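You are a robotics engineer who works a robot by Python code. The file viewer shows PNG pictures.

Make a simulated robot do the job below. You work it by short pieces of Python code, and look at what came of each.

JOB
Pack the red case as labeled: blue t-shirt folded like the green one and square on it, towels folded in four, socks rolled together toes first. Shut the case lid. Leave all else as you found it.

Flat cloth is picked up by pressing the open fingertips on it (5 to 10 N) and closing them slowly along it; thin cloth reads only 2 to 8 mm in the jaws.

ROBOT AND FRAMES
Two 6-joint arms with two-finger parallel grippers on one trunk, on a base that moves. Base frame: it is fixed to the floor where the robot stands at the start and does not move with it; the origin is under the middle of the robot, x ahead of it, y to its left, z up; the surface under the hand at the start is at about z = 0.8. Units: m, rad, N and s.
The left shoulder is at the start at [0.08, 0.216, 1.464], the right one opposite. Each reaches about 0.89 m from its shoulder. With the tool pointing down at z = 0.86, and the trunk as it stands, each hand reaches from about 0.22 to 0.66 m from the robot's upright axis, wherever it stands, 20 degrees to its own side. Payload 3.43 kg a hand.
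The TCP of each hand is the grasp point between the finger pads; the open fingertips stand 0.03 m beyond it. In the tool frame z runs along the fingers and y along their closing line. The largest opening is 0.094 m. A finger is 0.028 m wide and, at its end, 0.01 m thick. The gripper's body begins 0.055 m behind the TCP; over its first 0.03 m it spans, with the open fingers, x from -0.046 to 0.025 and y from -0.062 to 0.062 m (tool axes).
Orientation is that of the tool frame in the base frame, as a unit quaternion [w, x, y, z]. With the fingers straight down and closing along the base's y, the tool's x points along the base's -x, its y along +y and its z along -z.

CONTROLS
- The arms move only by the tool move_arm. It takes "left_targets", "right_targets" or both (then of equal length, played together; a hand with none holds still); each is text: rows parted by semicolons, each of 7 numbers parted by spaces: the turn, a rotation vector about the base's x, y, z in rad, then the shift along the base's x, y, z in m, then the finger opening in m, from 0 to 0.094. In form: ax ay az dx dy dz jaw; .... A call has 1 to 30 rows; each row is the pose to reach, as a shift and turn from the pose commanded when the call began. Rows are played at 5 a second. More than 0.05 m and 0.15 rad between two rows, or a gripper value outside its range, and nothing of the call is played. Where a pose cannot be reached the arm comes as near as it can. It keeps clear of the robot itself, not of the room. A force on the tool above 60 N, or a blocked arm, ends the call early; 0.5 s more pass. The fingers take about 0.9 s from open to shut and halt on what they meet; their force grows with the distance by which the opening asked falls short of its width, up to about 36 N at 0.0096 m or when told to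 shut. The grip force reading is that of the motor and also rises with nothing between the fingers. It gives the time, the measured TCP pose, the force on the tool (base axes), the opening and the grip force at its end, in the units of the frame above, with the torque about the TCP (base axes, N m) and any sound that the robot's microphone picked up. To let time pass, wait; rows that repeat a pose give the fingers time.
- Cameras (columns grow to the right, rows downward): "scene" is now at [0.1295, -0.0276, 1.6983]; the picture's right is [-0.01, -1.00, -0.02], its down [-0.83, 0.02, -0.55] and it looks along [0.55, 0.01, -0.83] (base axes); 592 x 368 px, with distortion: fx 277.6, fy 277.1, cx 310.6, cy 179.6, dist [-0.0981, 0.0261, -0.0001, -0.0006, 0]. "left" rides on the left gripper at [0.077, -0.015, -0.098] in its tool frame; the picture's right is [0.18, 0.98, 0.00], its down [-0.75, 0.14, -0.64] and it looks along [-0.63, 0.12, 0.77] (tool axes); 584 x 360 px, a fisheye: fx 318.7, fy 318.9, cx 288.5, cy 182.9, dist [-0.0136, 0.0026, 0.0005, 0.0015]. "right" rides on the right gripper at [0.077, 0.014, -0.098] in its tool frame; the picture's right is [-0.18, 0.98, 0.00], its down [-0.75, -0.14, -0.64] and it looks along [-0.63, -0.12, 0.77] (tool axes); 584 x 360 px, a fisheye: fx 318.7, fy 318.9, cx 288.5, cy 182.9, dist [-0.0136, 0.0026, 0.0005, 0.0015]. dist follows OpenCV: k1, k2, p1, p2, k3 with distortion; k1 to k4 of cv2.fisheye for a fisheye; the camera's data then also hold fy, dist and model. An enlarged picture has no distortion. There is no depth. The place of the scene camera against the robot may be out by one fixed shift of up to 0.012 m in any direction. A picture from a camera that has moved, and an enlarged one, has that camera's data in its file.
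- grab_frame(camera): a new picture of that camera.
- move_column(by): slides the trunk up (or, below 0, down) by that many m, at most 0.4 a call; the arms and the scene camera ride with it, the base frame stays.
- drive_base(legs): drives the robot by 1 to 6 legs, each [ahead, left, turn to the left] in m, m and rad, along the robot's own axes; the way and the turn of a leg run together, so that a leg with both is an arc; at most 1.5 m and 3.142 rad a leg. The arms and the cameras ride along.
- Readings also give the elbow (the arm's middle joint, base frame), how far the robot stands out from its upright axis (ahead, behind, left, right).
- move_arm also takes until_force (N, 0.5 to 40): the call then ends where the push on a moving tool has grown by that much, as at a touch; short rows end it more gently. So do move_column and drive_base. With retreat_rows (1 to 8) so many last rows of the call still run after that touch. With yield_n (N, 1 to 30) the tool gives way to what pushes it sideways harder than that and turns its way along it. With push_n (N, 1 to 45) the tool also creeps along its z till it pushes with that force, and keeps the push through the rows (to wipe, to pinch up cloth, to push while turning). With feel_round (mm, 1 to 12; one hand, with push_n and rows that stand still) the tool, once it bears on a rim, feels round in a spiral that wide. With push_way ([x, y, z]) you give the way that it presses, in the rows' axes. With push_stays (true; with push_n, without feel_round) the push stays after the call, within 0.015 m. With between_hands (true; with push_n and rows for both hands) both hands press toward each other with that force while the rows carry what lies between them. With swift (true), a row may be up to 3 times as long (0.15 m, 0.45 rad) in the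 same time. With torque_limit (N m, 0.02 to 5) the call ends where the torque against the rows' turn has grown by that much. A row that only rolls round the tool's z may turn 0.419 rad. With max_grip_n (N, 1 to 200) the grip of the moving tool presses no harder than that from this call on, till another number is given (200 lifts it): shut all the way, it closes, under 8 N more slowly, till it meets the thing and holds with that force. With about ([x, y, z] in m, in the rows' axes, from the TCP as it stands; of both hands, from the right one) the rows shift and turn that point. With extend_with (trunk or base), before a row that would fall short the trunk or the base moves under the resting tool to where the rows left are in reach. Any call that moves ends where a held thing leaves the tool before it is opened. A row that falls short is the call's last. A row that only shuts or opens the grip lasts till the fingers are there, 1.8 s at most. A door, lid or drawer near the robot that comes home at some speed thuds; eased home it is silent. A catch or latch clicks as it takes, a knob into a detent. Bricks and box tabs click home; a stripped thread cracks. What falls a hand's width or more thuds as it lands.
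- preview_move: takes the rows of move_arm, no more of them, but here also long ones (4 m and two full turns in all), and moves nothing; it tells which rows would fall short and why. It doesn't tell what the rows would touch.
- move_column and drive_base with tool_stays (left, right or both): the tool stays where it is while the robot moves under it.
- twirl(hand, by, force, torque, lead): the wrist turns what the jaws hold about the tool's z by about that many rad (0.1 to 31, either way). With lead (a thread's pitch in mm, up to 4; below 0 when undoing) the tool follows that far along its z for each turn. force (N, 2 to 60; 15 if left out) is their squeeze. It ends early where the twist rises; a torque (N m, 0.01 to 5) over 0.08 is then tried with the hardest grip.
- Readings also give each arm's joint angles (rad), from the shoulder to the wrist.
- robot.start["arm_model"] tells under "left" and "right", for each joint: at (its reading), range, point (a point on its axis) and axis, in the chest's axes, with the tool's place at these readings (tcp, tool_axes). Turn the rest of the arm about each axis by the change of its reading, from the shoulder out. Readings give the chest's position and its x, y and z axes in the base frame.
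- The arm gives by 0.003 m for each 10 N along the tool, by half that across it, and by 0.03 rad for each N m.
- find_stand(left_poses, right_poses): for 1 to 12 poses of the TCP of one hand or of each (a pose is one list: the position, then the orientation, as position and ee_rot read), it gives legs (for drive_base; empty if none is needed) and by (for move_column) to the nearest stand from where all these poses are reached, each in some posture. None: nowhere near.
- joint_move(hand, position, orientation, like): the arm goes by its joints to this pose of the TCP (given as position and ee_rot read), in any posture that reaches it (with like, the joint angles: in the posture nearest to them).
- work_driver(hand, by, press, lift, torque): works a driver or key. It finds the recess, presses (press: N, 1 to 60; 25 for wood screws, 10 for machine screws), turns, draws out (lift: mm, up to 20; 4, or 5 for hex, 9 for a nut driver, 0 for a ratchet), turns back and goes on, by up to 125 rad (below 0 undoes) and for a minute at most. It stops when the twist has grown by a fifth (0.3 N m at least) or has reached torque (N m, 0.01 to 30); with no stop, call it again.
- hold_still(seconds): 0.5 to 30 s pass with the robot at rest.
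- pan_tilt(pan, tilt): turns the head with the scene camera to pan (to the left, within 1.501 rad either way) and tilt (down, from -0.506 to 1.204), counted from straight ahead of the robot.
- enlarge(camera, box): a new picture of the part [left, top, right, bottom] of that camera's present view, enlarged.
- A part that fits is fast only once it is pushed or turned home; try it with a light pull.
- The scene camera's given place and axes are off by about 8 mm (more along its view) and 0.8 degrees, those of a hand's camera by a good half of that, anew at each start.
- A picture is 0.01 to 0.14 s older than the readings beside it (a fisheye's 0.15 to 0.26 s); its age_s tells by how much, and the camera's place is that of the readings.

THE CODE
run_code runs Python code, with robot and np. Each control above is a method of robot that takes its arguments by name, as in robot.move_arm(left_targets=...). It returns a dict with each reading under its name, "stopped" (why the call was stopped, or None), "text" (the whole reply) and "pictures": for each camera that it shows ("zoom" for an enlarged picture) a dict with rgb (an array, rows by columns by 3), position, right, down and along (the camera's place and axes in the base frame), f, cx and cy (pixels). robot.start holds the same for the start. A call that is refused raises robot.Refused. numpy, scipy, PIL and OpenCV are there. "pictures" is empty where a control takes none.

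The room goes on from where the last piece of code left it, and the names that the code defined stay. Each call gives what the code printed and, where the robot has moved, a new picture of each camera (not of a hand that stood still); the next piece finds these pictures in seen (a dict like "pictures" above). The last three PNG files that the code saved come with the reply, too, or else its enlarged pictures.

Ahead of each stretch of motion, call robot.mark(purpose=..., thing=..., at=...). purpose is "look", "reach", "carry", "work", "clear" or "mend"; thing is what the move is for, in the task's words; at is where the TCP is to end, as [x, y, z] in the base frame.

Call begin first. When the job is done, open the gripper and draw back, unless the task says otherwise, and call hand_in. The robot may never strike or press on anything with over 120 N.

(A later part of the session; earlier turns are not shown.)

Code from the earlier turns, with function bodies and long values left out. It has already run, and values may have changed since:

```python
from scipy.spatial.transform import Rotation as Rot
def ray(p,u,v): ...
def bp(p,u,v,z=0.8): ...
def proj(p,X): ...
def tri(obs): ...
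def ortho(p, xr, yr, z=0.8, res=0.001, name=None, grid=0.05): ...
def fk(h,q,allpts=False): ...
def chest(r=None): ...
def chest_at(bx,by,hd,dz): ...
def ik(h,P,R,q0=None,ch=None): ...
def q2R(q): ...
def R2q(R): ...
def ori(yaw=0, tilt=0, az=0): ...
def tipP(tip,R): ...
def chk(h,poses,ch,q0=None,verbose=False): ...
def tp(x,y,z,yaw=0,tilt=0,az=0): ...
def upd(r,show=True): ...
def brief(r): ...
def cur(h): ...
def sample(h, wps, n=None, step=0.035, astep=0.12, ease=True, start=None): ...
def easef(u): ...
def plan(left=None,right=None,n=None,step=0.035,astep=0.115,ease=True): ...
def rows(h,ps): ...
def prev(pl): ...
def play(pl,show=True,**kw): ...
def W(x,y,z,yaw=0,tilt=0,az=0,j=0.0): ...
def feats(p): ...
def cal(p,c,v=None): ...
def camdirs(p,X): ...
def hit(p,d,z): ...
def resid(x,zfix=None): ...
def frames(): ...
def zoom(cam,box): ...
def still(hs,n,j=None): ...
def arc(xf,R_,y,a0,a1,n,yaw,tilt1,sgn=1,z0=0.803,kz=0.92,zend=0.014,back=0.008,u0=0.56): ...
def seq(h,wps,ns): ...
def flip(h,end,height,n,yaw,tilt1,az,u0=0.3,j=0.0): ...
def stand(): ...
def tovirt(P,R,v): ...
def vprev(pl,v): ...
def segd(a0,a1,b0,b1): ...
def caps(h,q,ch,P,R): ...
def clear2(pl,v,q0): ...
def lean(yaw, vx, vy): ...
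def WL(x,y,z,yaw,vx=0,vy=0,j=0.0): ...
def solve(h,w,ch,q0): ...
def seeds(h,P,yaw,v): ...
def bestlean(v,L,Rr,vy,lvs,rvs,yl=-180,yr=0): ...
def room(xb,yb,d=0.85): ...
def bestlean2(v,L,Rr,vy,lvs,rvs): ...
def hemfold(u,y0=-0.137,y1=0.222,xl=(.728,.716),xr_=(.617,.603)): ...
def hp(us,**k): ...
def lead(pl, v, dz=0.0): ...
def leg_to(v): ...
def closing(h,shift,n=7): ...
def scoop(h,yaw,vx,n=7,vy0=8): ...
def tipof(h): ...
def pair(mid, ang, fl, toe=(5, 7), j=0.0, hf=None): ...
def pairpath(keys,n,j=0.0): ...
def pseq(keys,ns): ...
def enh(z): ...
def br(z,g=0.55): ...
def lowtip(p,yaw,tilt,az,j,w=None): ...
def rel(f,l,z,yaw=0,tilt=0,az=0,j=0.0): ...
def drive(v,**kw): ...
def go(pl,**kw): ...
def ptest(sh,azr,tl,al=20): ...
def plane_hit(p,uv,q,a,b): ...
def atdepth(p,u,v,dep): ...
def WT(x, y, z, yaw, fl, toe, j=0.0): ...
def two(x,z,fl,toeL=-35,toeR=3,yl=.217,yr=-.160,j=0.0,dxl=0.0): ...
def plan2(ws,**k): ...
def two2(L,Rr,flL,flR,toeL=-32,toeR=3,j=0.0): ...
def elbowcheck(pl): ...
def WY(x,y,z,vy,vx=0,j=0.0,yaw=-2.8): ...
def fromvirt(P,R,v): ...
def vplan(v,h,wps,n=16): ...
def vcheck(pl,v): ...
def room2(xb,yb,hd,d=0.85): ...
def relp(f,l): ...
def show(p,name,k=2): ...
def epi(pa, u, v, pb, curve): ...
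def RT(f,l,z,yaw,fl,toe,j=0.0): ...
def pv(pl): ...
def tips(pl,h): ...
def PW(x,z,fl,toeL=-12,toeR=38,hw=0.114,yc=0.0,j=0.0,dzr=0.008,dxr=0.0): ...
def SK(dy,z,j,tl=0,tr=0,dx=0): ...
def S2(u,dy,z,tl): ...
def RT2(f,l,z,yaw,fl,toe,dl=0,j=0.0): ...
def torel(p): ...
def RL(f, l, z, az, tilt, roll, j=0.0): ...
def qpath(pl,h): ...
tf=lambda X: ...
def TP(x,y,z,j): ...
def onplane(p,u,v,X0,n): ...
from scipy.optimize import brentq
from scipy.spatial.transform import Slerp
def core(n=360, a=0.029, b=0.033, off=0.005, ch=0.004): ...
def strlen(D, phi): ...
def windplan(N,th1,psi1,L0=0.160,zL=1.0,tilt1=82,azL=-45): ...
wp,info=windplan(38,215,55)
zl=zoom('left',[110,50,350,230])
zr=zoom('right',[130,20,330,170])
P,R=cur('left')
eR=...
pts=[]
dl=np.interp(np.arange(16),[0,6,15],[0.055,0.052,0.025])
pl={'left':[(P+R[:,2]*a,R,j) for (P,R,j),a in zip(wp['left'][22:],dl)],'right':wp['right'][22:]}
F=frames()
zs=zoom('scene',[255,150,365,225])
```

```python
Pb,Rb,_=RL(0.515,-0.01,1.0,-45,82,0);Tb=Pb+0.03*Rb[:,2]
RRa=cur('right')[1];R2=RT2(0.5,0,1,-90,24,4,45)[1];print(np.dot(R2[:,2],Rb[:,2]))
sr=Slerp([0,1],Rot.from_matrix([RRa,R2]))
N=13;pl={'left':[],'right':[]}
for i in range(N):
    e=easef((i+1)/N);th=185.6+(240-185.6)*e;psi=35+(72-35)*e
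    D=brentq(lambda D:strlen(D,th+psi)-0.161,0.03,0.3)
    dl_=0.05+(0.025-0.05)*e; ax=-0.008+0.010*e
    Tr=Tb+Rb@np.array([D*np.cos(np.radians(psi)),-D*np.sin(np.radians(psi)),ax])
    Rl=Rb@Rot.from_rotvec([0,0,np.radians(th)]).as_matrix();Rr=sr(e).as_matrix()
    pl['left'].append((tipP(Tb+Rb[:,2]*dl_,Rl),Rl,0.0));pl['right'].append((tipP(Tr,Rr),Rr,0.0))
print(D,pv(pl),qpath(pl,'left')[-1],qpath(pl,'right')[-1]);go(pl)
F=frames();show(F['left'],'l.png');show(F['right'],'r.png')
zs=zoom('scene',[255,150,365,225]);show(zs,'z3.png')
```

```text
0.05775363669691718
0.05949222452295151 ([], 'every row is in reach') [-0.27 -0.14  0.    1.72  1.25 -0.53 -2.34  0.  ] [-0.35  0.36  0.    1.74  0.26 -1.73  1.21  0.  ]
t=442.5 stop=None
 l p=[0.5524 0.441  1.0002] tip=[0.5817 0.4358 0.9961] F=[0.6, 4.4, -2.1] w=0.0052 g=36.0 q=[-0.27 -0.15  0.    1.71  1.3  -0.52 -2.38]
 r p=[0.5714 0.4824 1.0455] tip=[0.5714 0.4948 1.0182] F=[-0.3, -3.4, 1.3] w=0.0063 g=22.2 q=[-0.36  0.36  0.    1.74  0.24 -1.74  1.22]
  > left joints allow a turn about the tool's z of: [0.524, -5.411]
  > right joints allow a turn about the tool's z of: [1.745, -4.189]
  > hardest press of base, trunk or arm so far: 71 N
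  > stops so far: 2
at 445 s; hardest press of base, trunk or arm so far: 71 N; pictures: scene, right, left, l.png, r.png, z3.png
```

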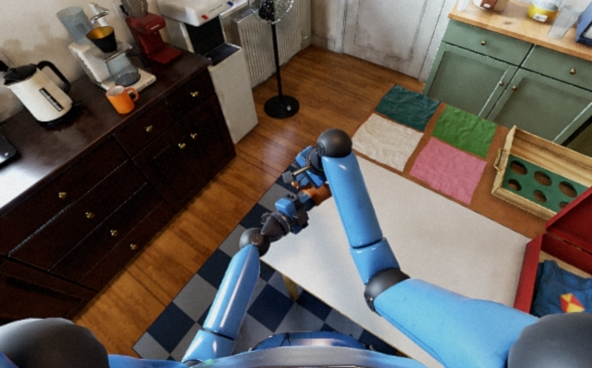

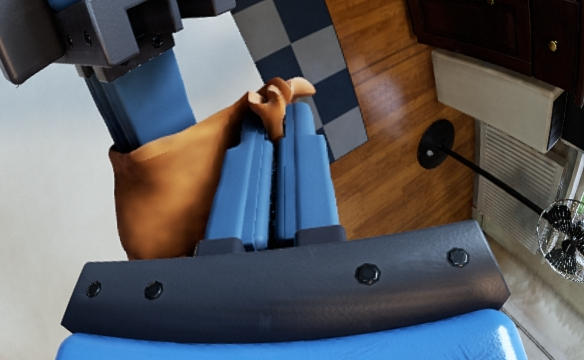

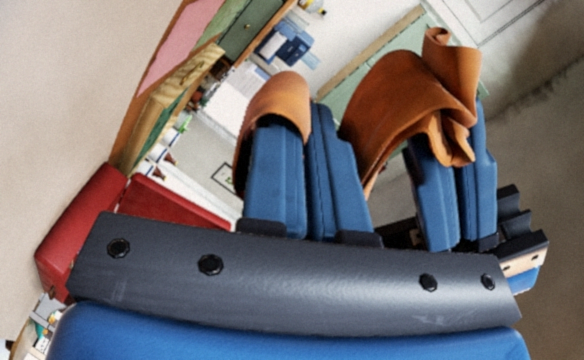

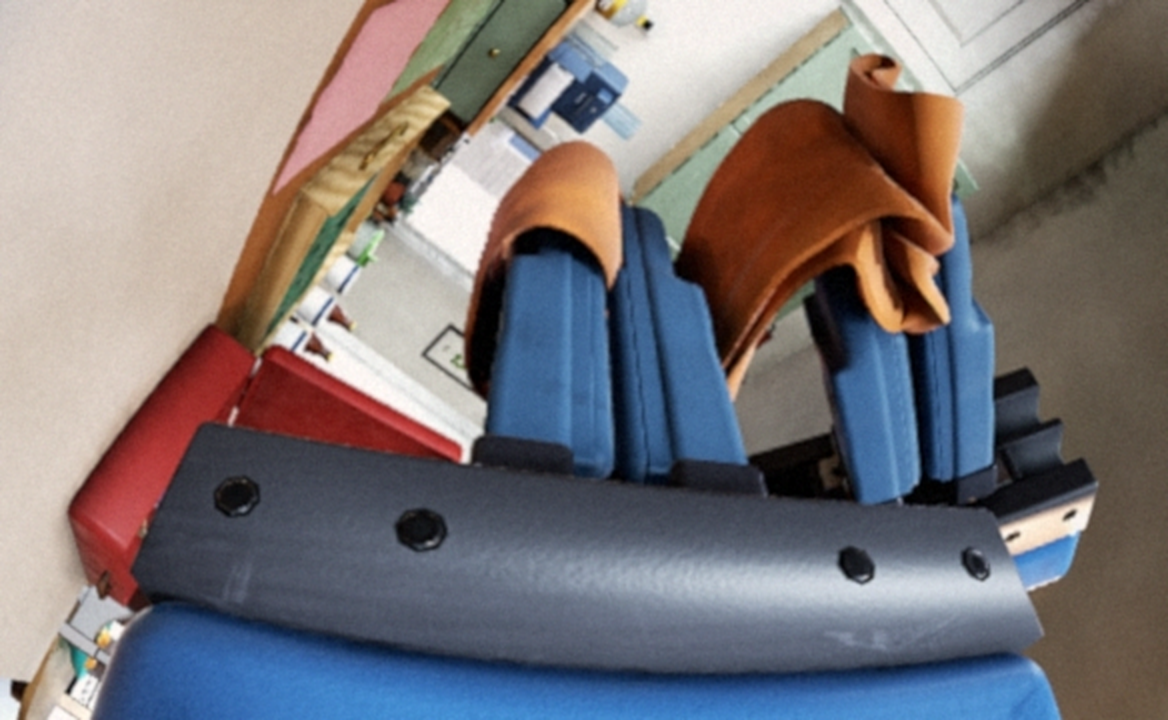

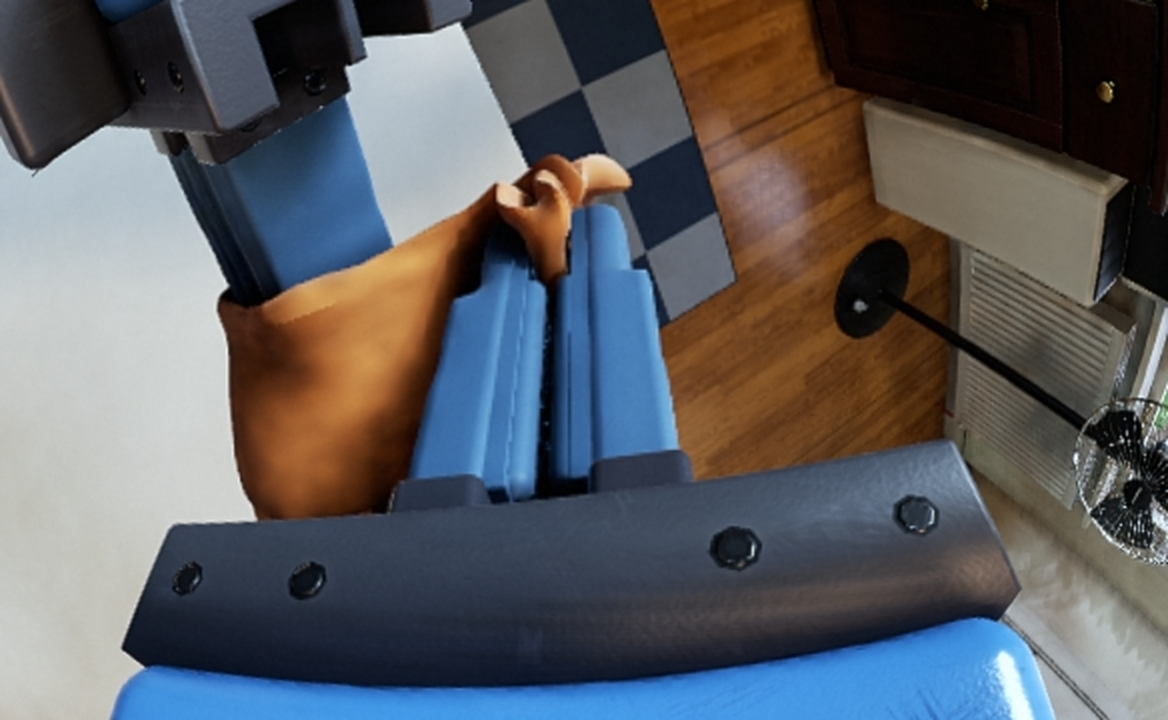

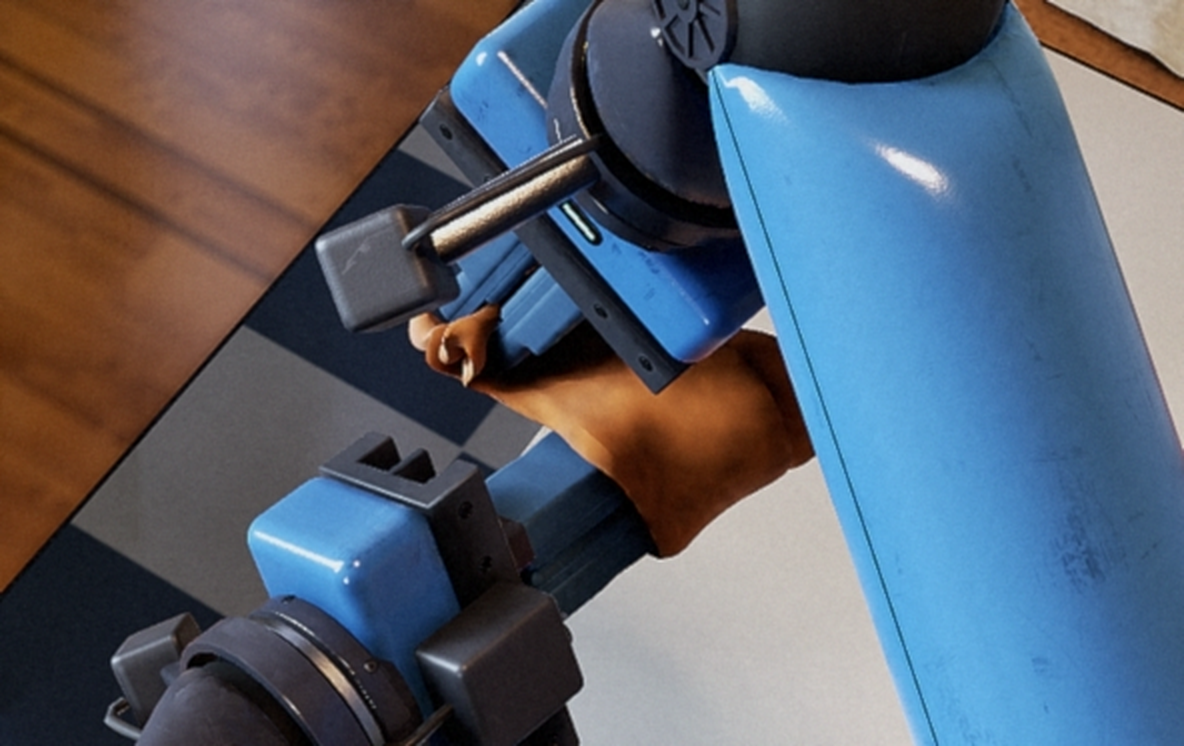

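```python
P,R=cur('right');left_dir=-Rb[:,1]
ps=[(P+left_dir*0.002,R,0.016),(P+left_dir*0.004-R[:,2]*0.001,R,0.022),(P+left_dir*0.005-R[:,2]*0.003,R,0.024),(P+left_dir*0.005-R[:,2]*0.016,R,0.026),(P+left_dir*0.003-R[:,2]*0.04,R,0.034),(P-R[:,2]*0.062,R,0.05),(P-left_dir*0.003-R[:,2]*0.072,R,0.062)]
pl={'right':ps};print(pv(pl));go(pl)
F=frames();show(F['left'],'l.png');show(F['right'],'r.png')
zs=zoom('scene',[265,155,365,220]);show(zs,'z3.png')
```

```text
([], 'every row is in reach')
t=446.9 stop=None
 l p=[0.5525 0.441  1.0006] tip=[0.5817 0.4358 0.9965] F=[0.1, 3.0, -1.2] w=0.0052 g=36.0 q=[-0.27 -0.15  0.    1.71  1.3  -0.52 -2.38]
 r p=[0.5707 0.4503 1.1103] tip=[0.5708 0.4627 1.083 ] F=[1.1, -2.2, -0.4] w=0.0622 g=0.0 q=[-0.32  0.38  0.    1.94  0.27 -1.96  1.24]
  > right joints allow a turn about the tool's z of: [1.745, -4.189]
  > hardest press of base, trunk or arm so far: 71 N
  > stops so far: 2
at 450 s; hardest press of base, trunk or arm so far: 71 N; pictures: scene, right, l.png, r.png, z3.png
```

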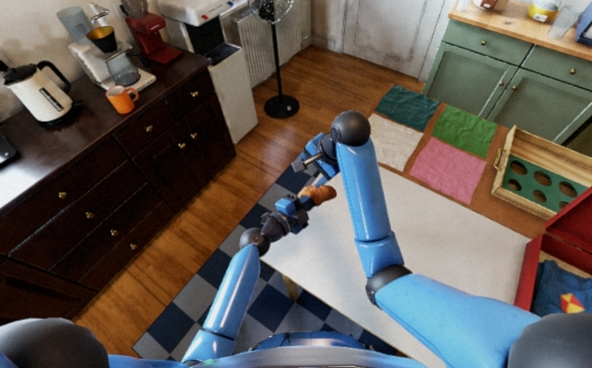

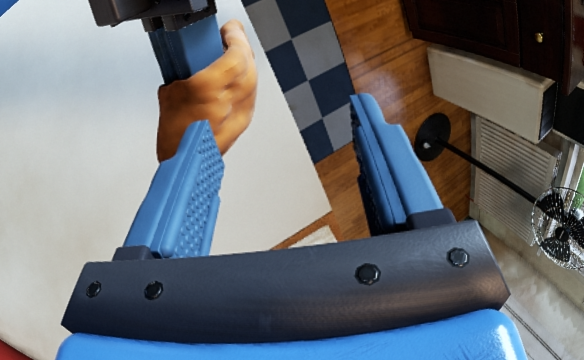

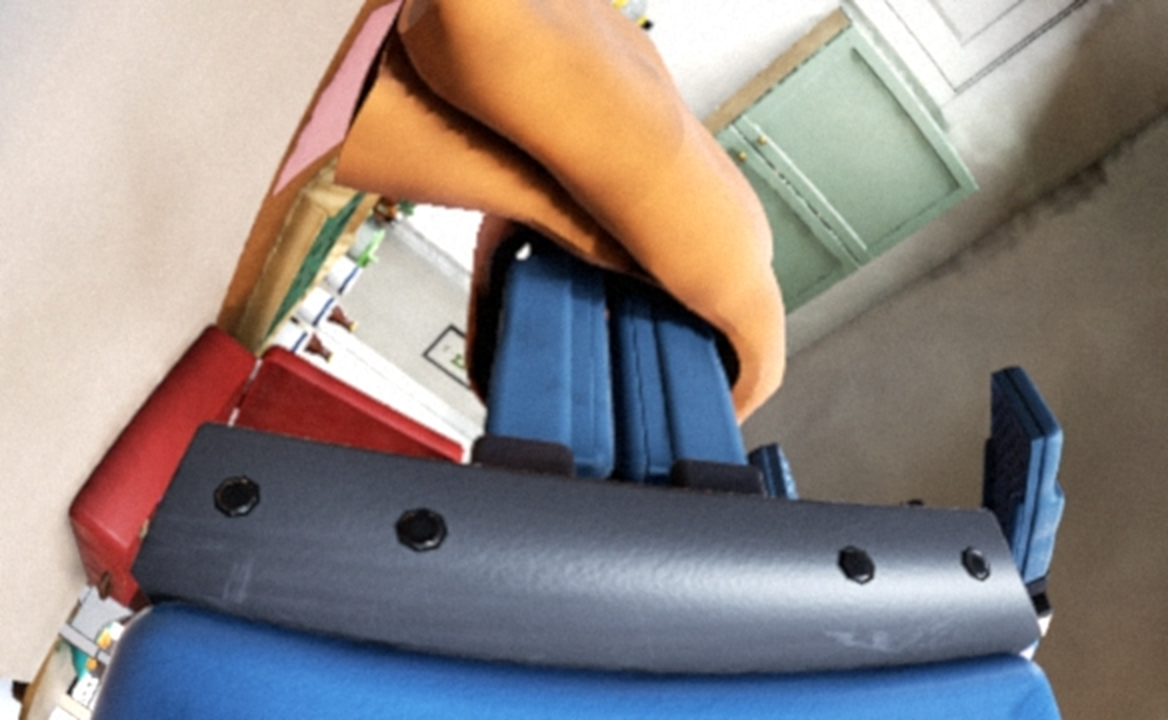

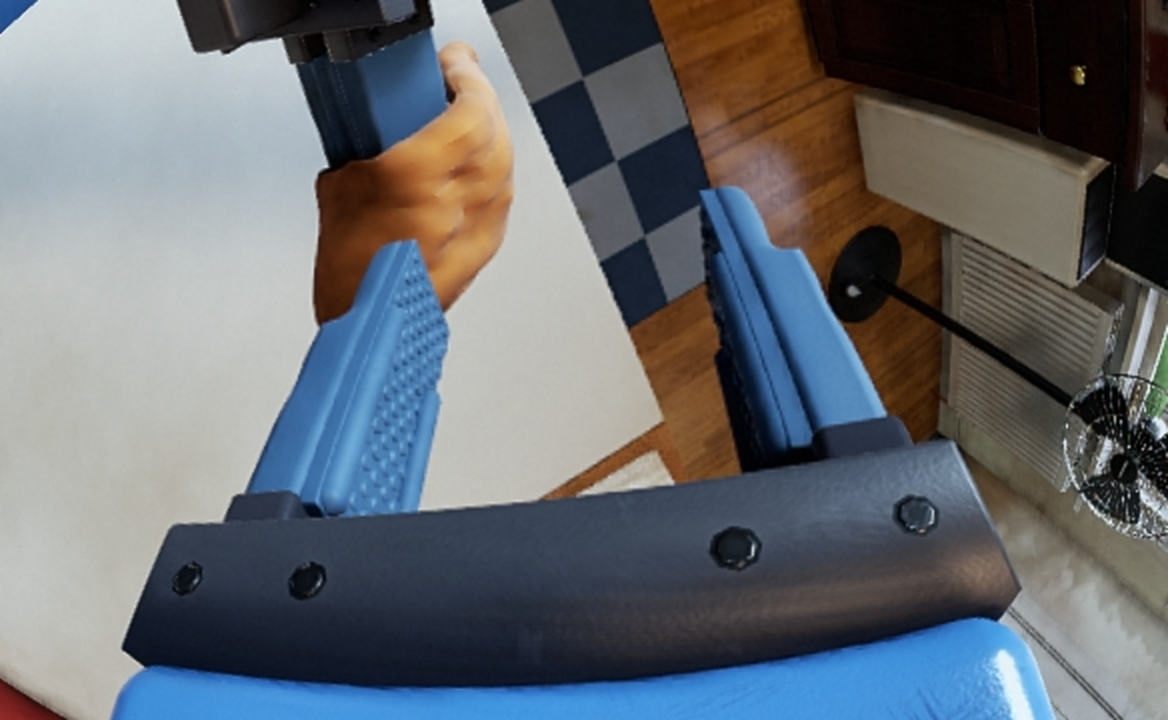

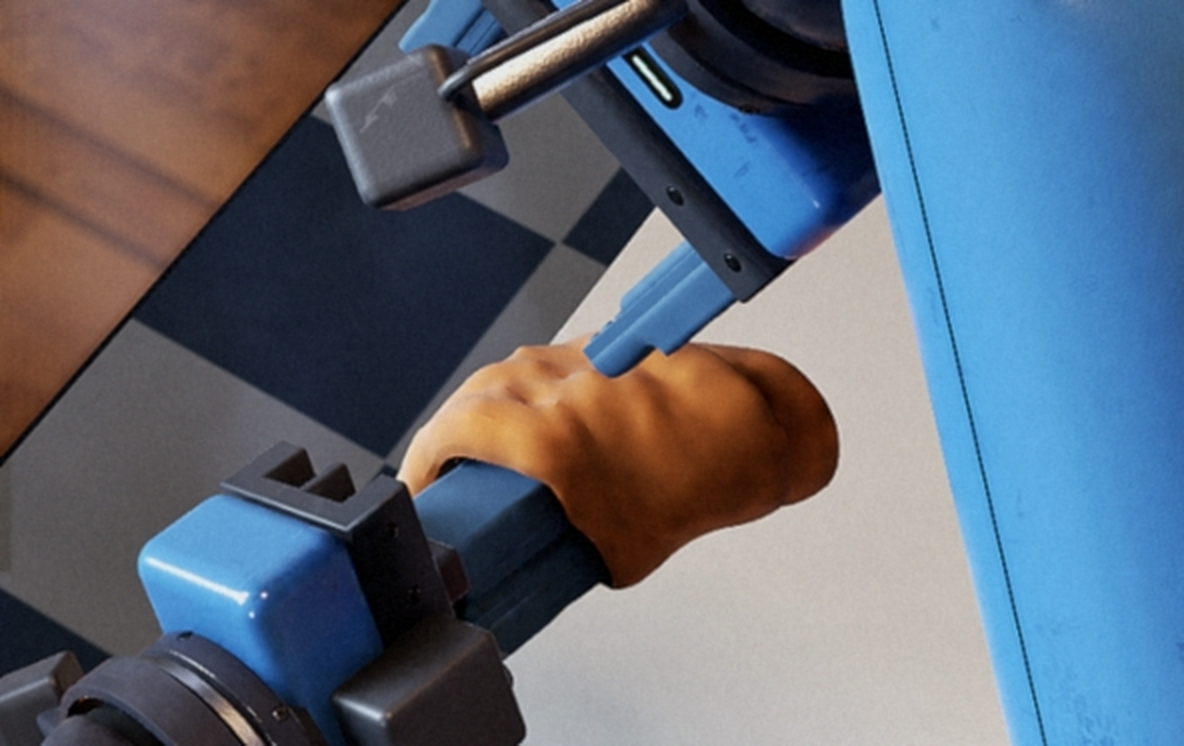

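```python
print(torel(tipof('left')),torel(tipof('right')))
def leftwind(az1,tilt1,th1,f1,l1,z1,N,th0=240,az0=-45,tilt0=82):
    t0=torel(tipof('left'));out=[]
    for i in range(N):
        e=easef((i+1)/N);b=min(1,e*1.5)
        out.append(RL(t0[0]+(f1-t0[0])*e,t0[1]+(l1-t0[1])*e,t0[2]+(z1-t0[2])*e,az0+(az1-az0)*e,tilt0+(tilt1-tilt0)*b,th0+(th1-th0)*e,0.0))
    return {'left':out}
for a in [(-32,68,312,0.55,-0.02,0.985),(-28,68,325,0.55,-0.02,0.985),(-30,72,315,0.55,-0.02,0.99),(-25,65,335,0.55,-0.01,0.98)]:
    pl=leftwind(*a,12);print(a,pv(pl),qpath(pl,'left')[-1])
```

```text
[ 0.5329 -0.0278  0.9965] [0.5392 0.0006 1.083 ]
(-32, 68, 312, 0.55, -0.02, 0.985) ([], 'every row is in reach') [-0.41 -0.12  0.    1.83  0.26 -0.56 -2.59  0.  ]
(-28, 68, 325, 0.55, -0.02, 0.985) ([], 'every row is in reach') [-0.46 -0.12  0.    1.83  0.05 -0.54 -2.6   0.  ]
(-30, 72, 315, 0.55, -0.02, 0.99) ([], 'every row is in reach') [-0.43 -0.13  0.    1.82  0.2  -0.45 -2.57  0.  ]
(-25, 65, 335, 0.55, -0.01, 0.98) ([], 'every row is in reach') [-0.46 -0.12  0.    1.85 -0.05 -0.61 -2.66  0.  ]
at 452 s; hardest press of base, trunk or arm so far: 71 N; pictures: scene
```

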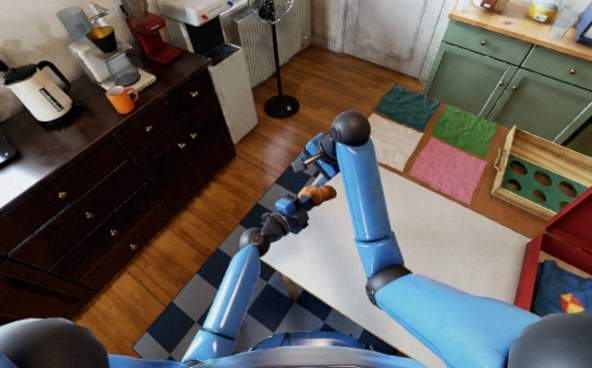

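```python
robot.mark(purpose='work',thing='roll the cuffs onto the sock roll',at=[*relp(0.527,-0.01),0.995])
pl=leftwind(-33,68,315,0.55,-0.025,0.985,13);print(pv(pl));go(pl)
F=frames();show(F['left'],'l.png');show(F['right'],'r.png')
zs=zoom('scene',[270,155,370,220]);show(zs,'z3.png')
```

```text
([], 'every row is in reach')
t=455.4 stop=None
 l p=[0.5666 0.4477 0.996 ] tip=[0.5944 0.4484 0.9846] F=[-0.3, 2.9, -1.6] w=0.0052 g=35.6 q=[-0.4  -0.11  0.    1.82  0.32 -0.56 -2.7 ]
 r p=[0.5709 0.4501 1.1105] tip=[0.571  0.4625 1.0832] F=[1.1, -2.2, -0.2] w=0.0622 g=0.0 q=[-0.32  0.38  0.    1.94  0.27 -1.96  1.24]
  > left joints allow a turn about the tool's z of: [0.349, -5.585]
  > hardest press of base, trunk or arm so far: 71 N
  > stops so far: 2
at 456 s; hardest press of base, trunk or arm so far: 71 N; pictures: scene, left, l.png, r.png, z3.png
```

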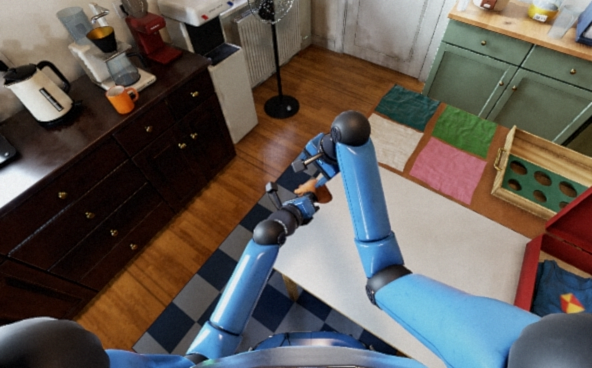

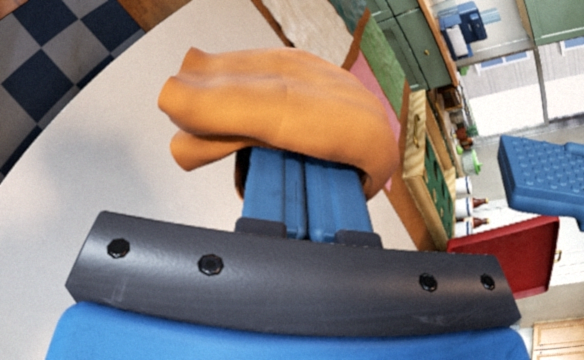

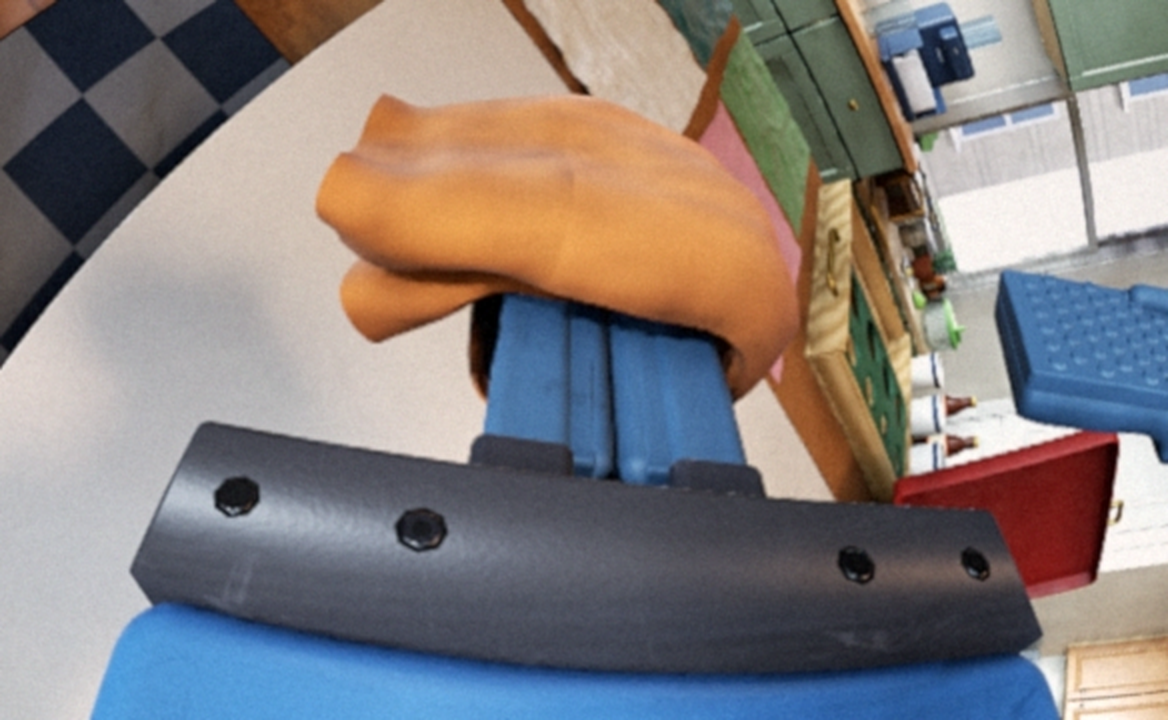

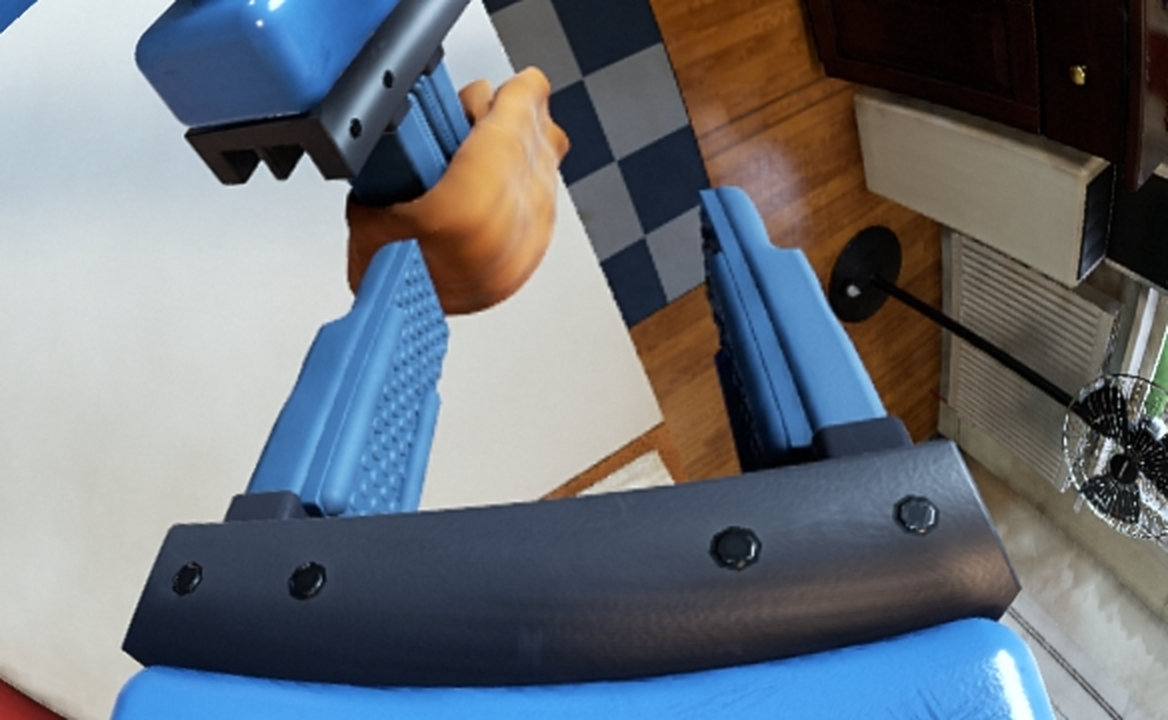

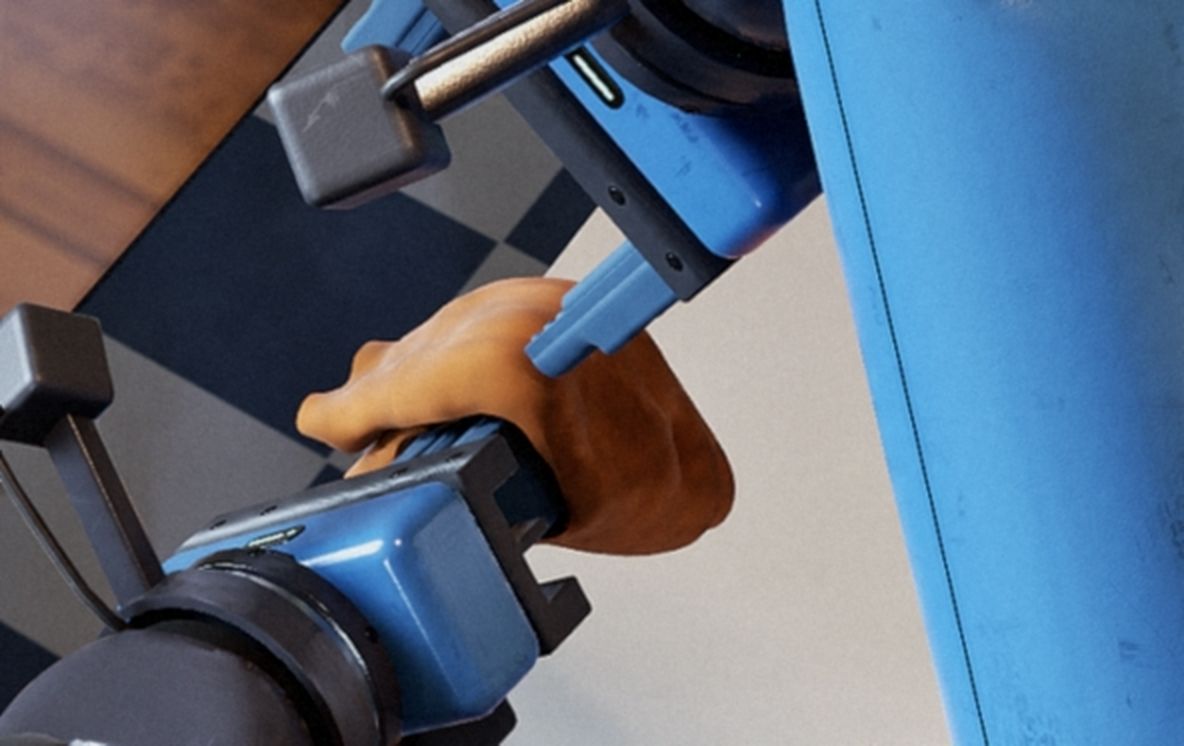

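```python
def lpath(a0,a1,N,j=0.0,fn=None):
    # a=(f,l,z,az,tilt,roll)
    a0=np.array(a0,float);a1=np.array(a1,float)
    return [RL(*(a0+(a1-a0)*easef((i+1)/N)),j) for i in range(N)]
t0=torel(tipof('left'))
N=20
pL=lpath([*t0,-33,68,315],[0.50,0.0,1.04,-82,86,225],N)
pR=plan(right=[RT2(0.555,-0.06,1.10,-90,42,0,65,0.05),RL(0.535,-0.14,1.04,92,70,0,0.045),RL(0.53,-0.105,0.995,98,86,0,0.045)],n=N)['right']
pl={'left':pL[:len(pR)],'right':pR};print(len(pR),pv(pl));print(qpath(pl,'left')[::4],qpath(pl,'right')[::4],qpath(pl,'left')[-1],qpath(pl,'right')[-1])
print(np.round([torel(a) for a in tips(pl,'right')],3)[::3])
```

```text
20 ([], 'every row is in reach')
[[-0.39 -0.11  0.    1.82  0.36 -0.57 -2.7   0.  ]
 [-0.28 -0.12  0.    1.83  0.76 -0.66 -2.85  0.  ]
 [-0.15 -0.09  0.    1.79  1.11 -0.88 -2.84  0.  ]
 [-0.04 -0.03  0.    1.71  1.31 -1.15 -2.64  0.  ]
 [ 0.01  0.05  0.    1.61  1.43 -1.37 -2.4   0.  ]] [[-0.26  0.37  0.    1.95  0.34 -1.94  1.18  0.  ]
 [-0.02  0.31  0.    1.95  0.68 -1.83  0.79  0.  ]
 [ 0.14  0.37  0.    1.77  0.93 -1.95  1.11  0.  ]
 [ 0.26  0.39  0.    1.52  1.14 -1.98  1.4   0.  ]
 [ 0.31  0.4   0.    1.22  1.31 -1.94  1.54  0.  ]] [ 0.03  0.1   0.    1.55  1.48 -1.47 -2.27  0.  ] [ 0.25  0.51  0.    0.77  1.4  -1.93  1.24  0.  ]
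[[ 0.542 -0.01   1.086]
 [ 0.554 -0.048  1.098]
 [ 0.551 -0.08   1.098]
 [ 0.544 -0.111  1.087]
 [ 0.537 -0.133  1.067]
 [ 0.535 -0.14   1.042]
 [ 0.531 -0.114  1.006]]
at 456 s; hardest press of base, trunk or arm so far: 71 N; pictures: scene
```

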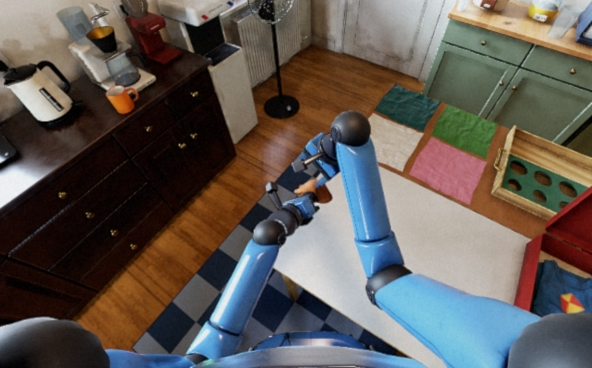

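```python
robot.mark(purpose='mend',thing='sock roll too loose: take the cuffs to rewind it tighter',at=[*relp(0.485,-0.1),1.0])
N=20
pL=lpath([*t0,-33,68,315],[0.46,0.025,1.03,-85,88,225],N)
pR=plan(right=[RT2(0.545,-0.06,1.10,-90,42,0,62,0.05),RL(0.505,-0.115,1.055,88,70,0,0.045),RL(0.488,-0.075,1.005,95,86,0,0.045)],n=N)['right']
pl={'left':pL,'right':pR};print(len(pR),pv(pl));print(qpath(pl,'left')[:,[4,5,6]].min(0),qpath(pl,'right')[:,5].min())
print(np.round(np.linalg.norm(tips(pl,'left')-tips(pl,'right'),axis=1),3))
go(pl)
F=frames();show(F['left'],'l.png');show(F['right'],'r.png')
zs=zoom('scene',[250,160,360,232]);show(zs,'z3.png')
```

```text
20 ([], 'every row is in reach')
[ 0.36 -1.59 -2.94] -1.95
[0.102 0.103 0.107 0.113 0.117 0.119 0.121 0.124 0.127 0.13  0.132 0.134 0.136 0.138 0.139 0.14  0.136 0.124 0.113 0.107]
t=460.2 stop=None
 l p=[0.4727 0.4609 1.0311] tip=[0.4918 0.4378 1.0299] F=[-1.4, 2.6, -1.4] w=0.0052 g=35.9 q=[ 0.11  0.02  0.    1.57  1.53 -1.6  -2.33]
 r p=[0.5908 0.3493 1.0079] tip=[0.5717 0.3724 1.0059] F=[-2.3, -4.5, 2.1] w=0.0462 g=0.1 q=[ 0.22  0.26  0.    1.21  1.47 -1.86  1.44]
  > left joints allow a turn about the tool's z of: [0.698, -5.236]
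  > right joints allow a turn about the tool's z of: [1.396, -4.363]
  > hardest press of base, trunk or arm so far: 71 N
  > stops so far: 2
at 463 s; hardest press of base, trunk or arm so far: 71 N; pictures: scene, right, left, l.png, r.png, z3.png
```

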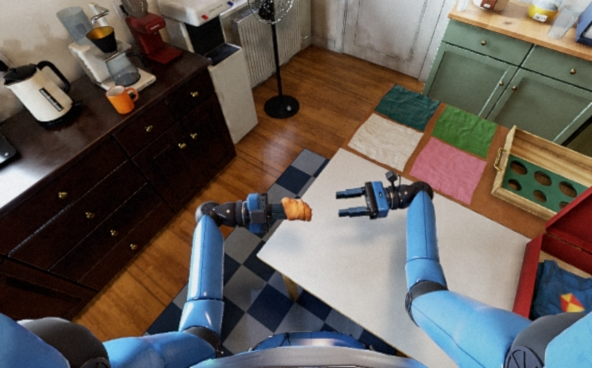

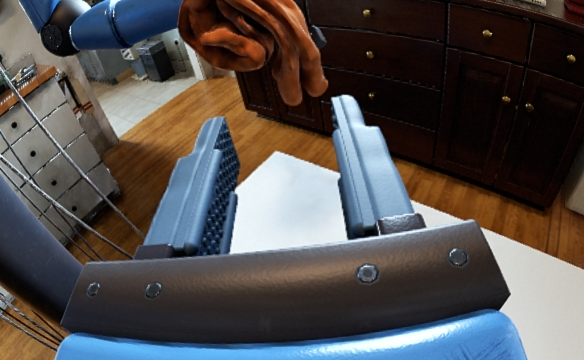

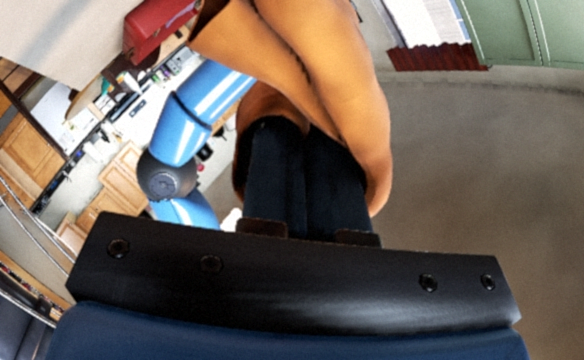

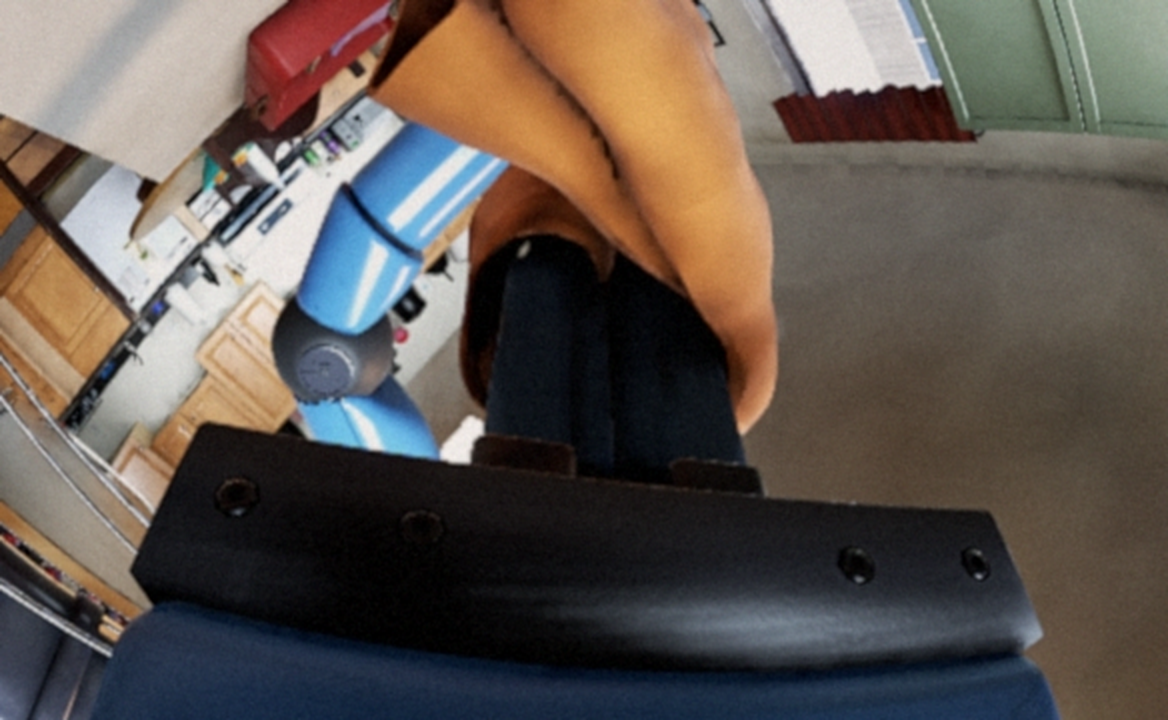

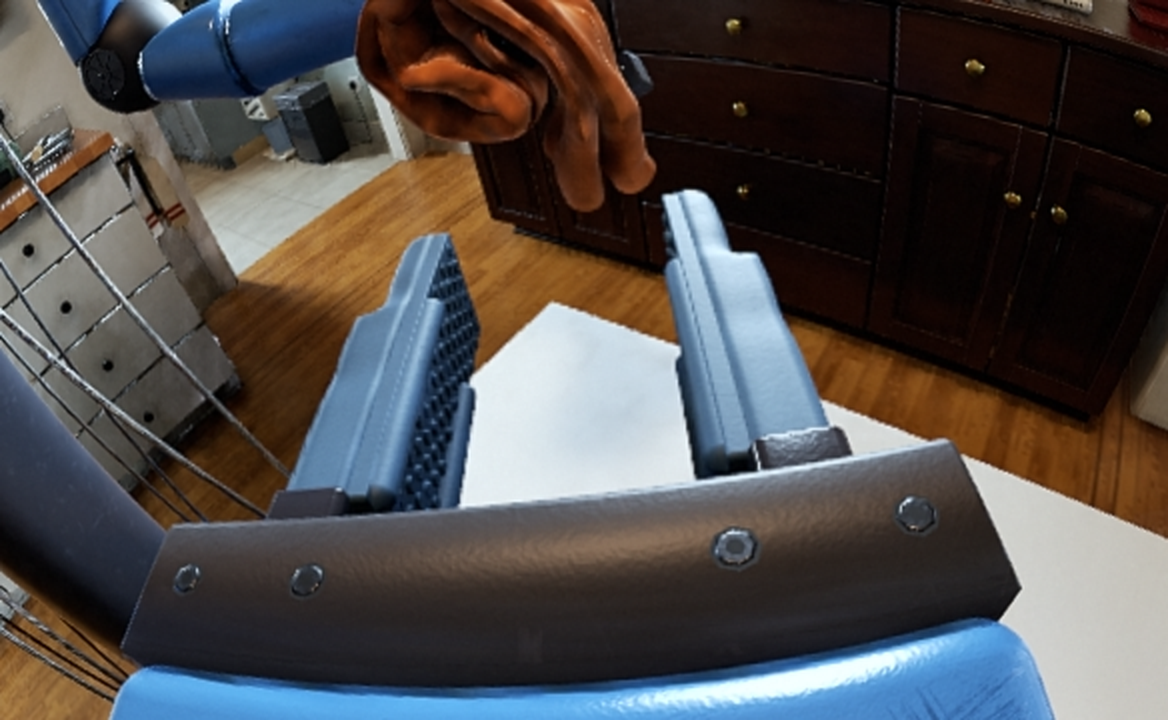

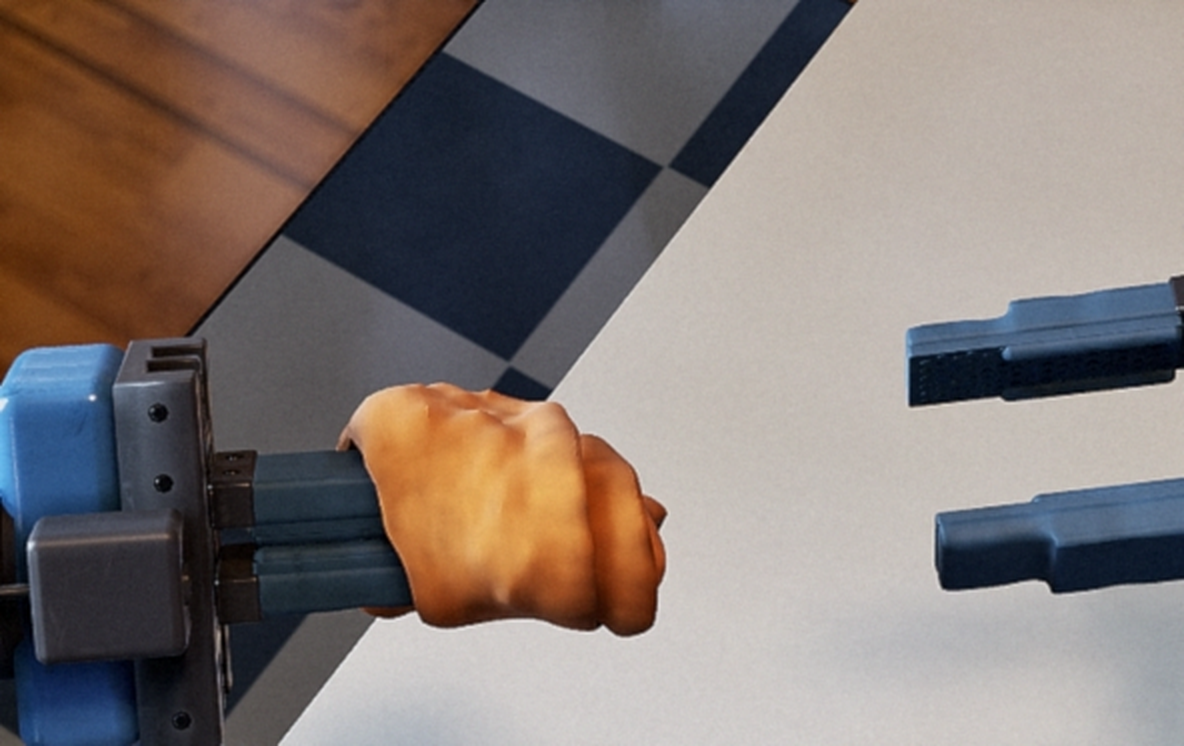

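```python
zr=zoom('right',[165,0,345,125]);show(zr,'z.png',2)
zl=zoom('left',[170,0,410,160]);show(zl,'z2.png',1.6)
P,R=cur('left');T=tipof('left');print(torel(T),torel(zr['position']),torel(zl['position']))
```

```text
[0.4602 0.0251 1.0299] [ 0.5153 -0.1929  1.0892] [0.4878 0.157  0.9717]
at 469 s; hardest press of base, trunk or arm so far: 71 N; pictures: z.png, z2.png
```

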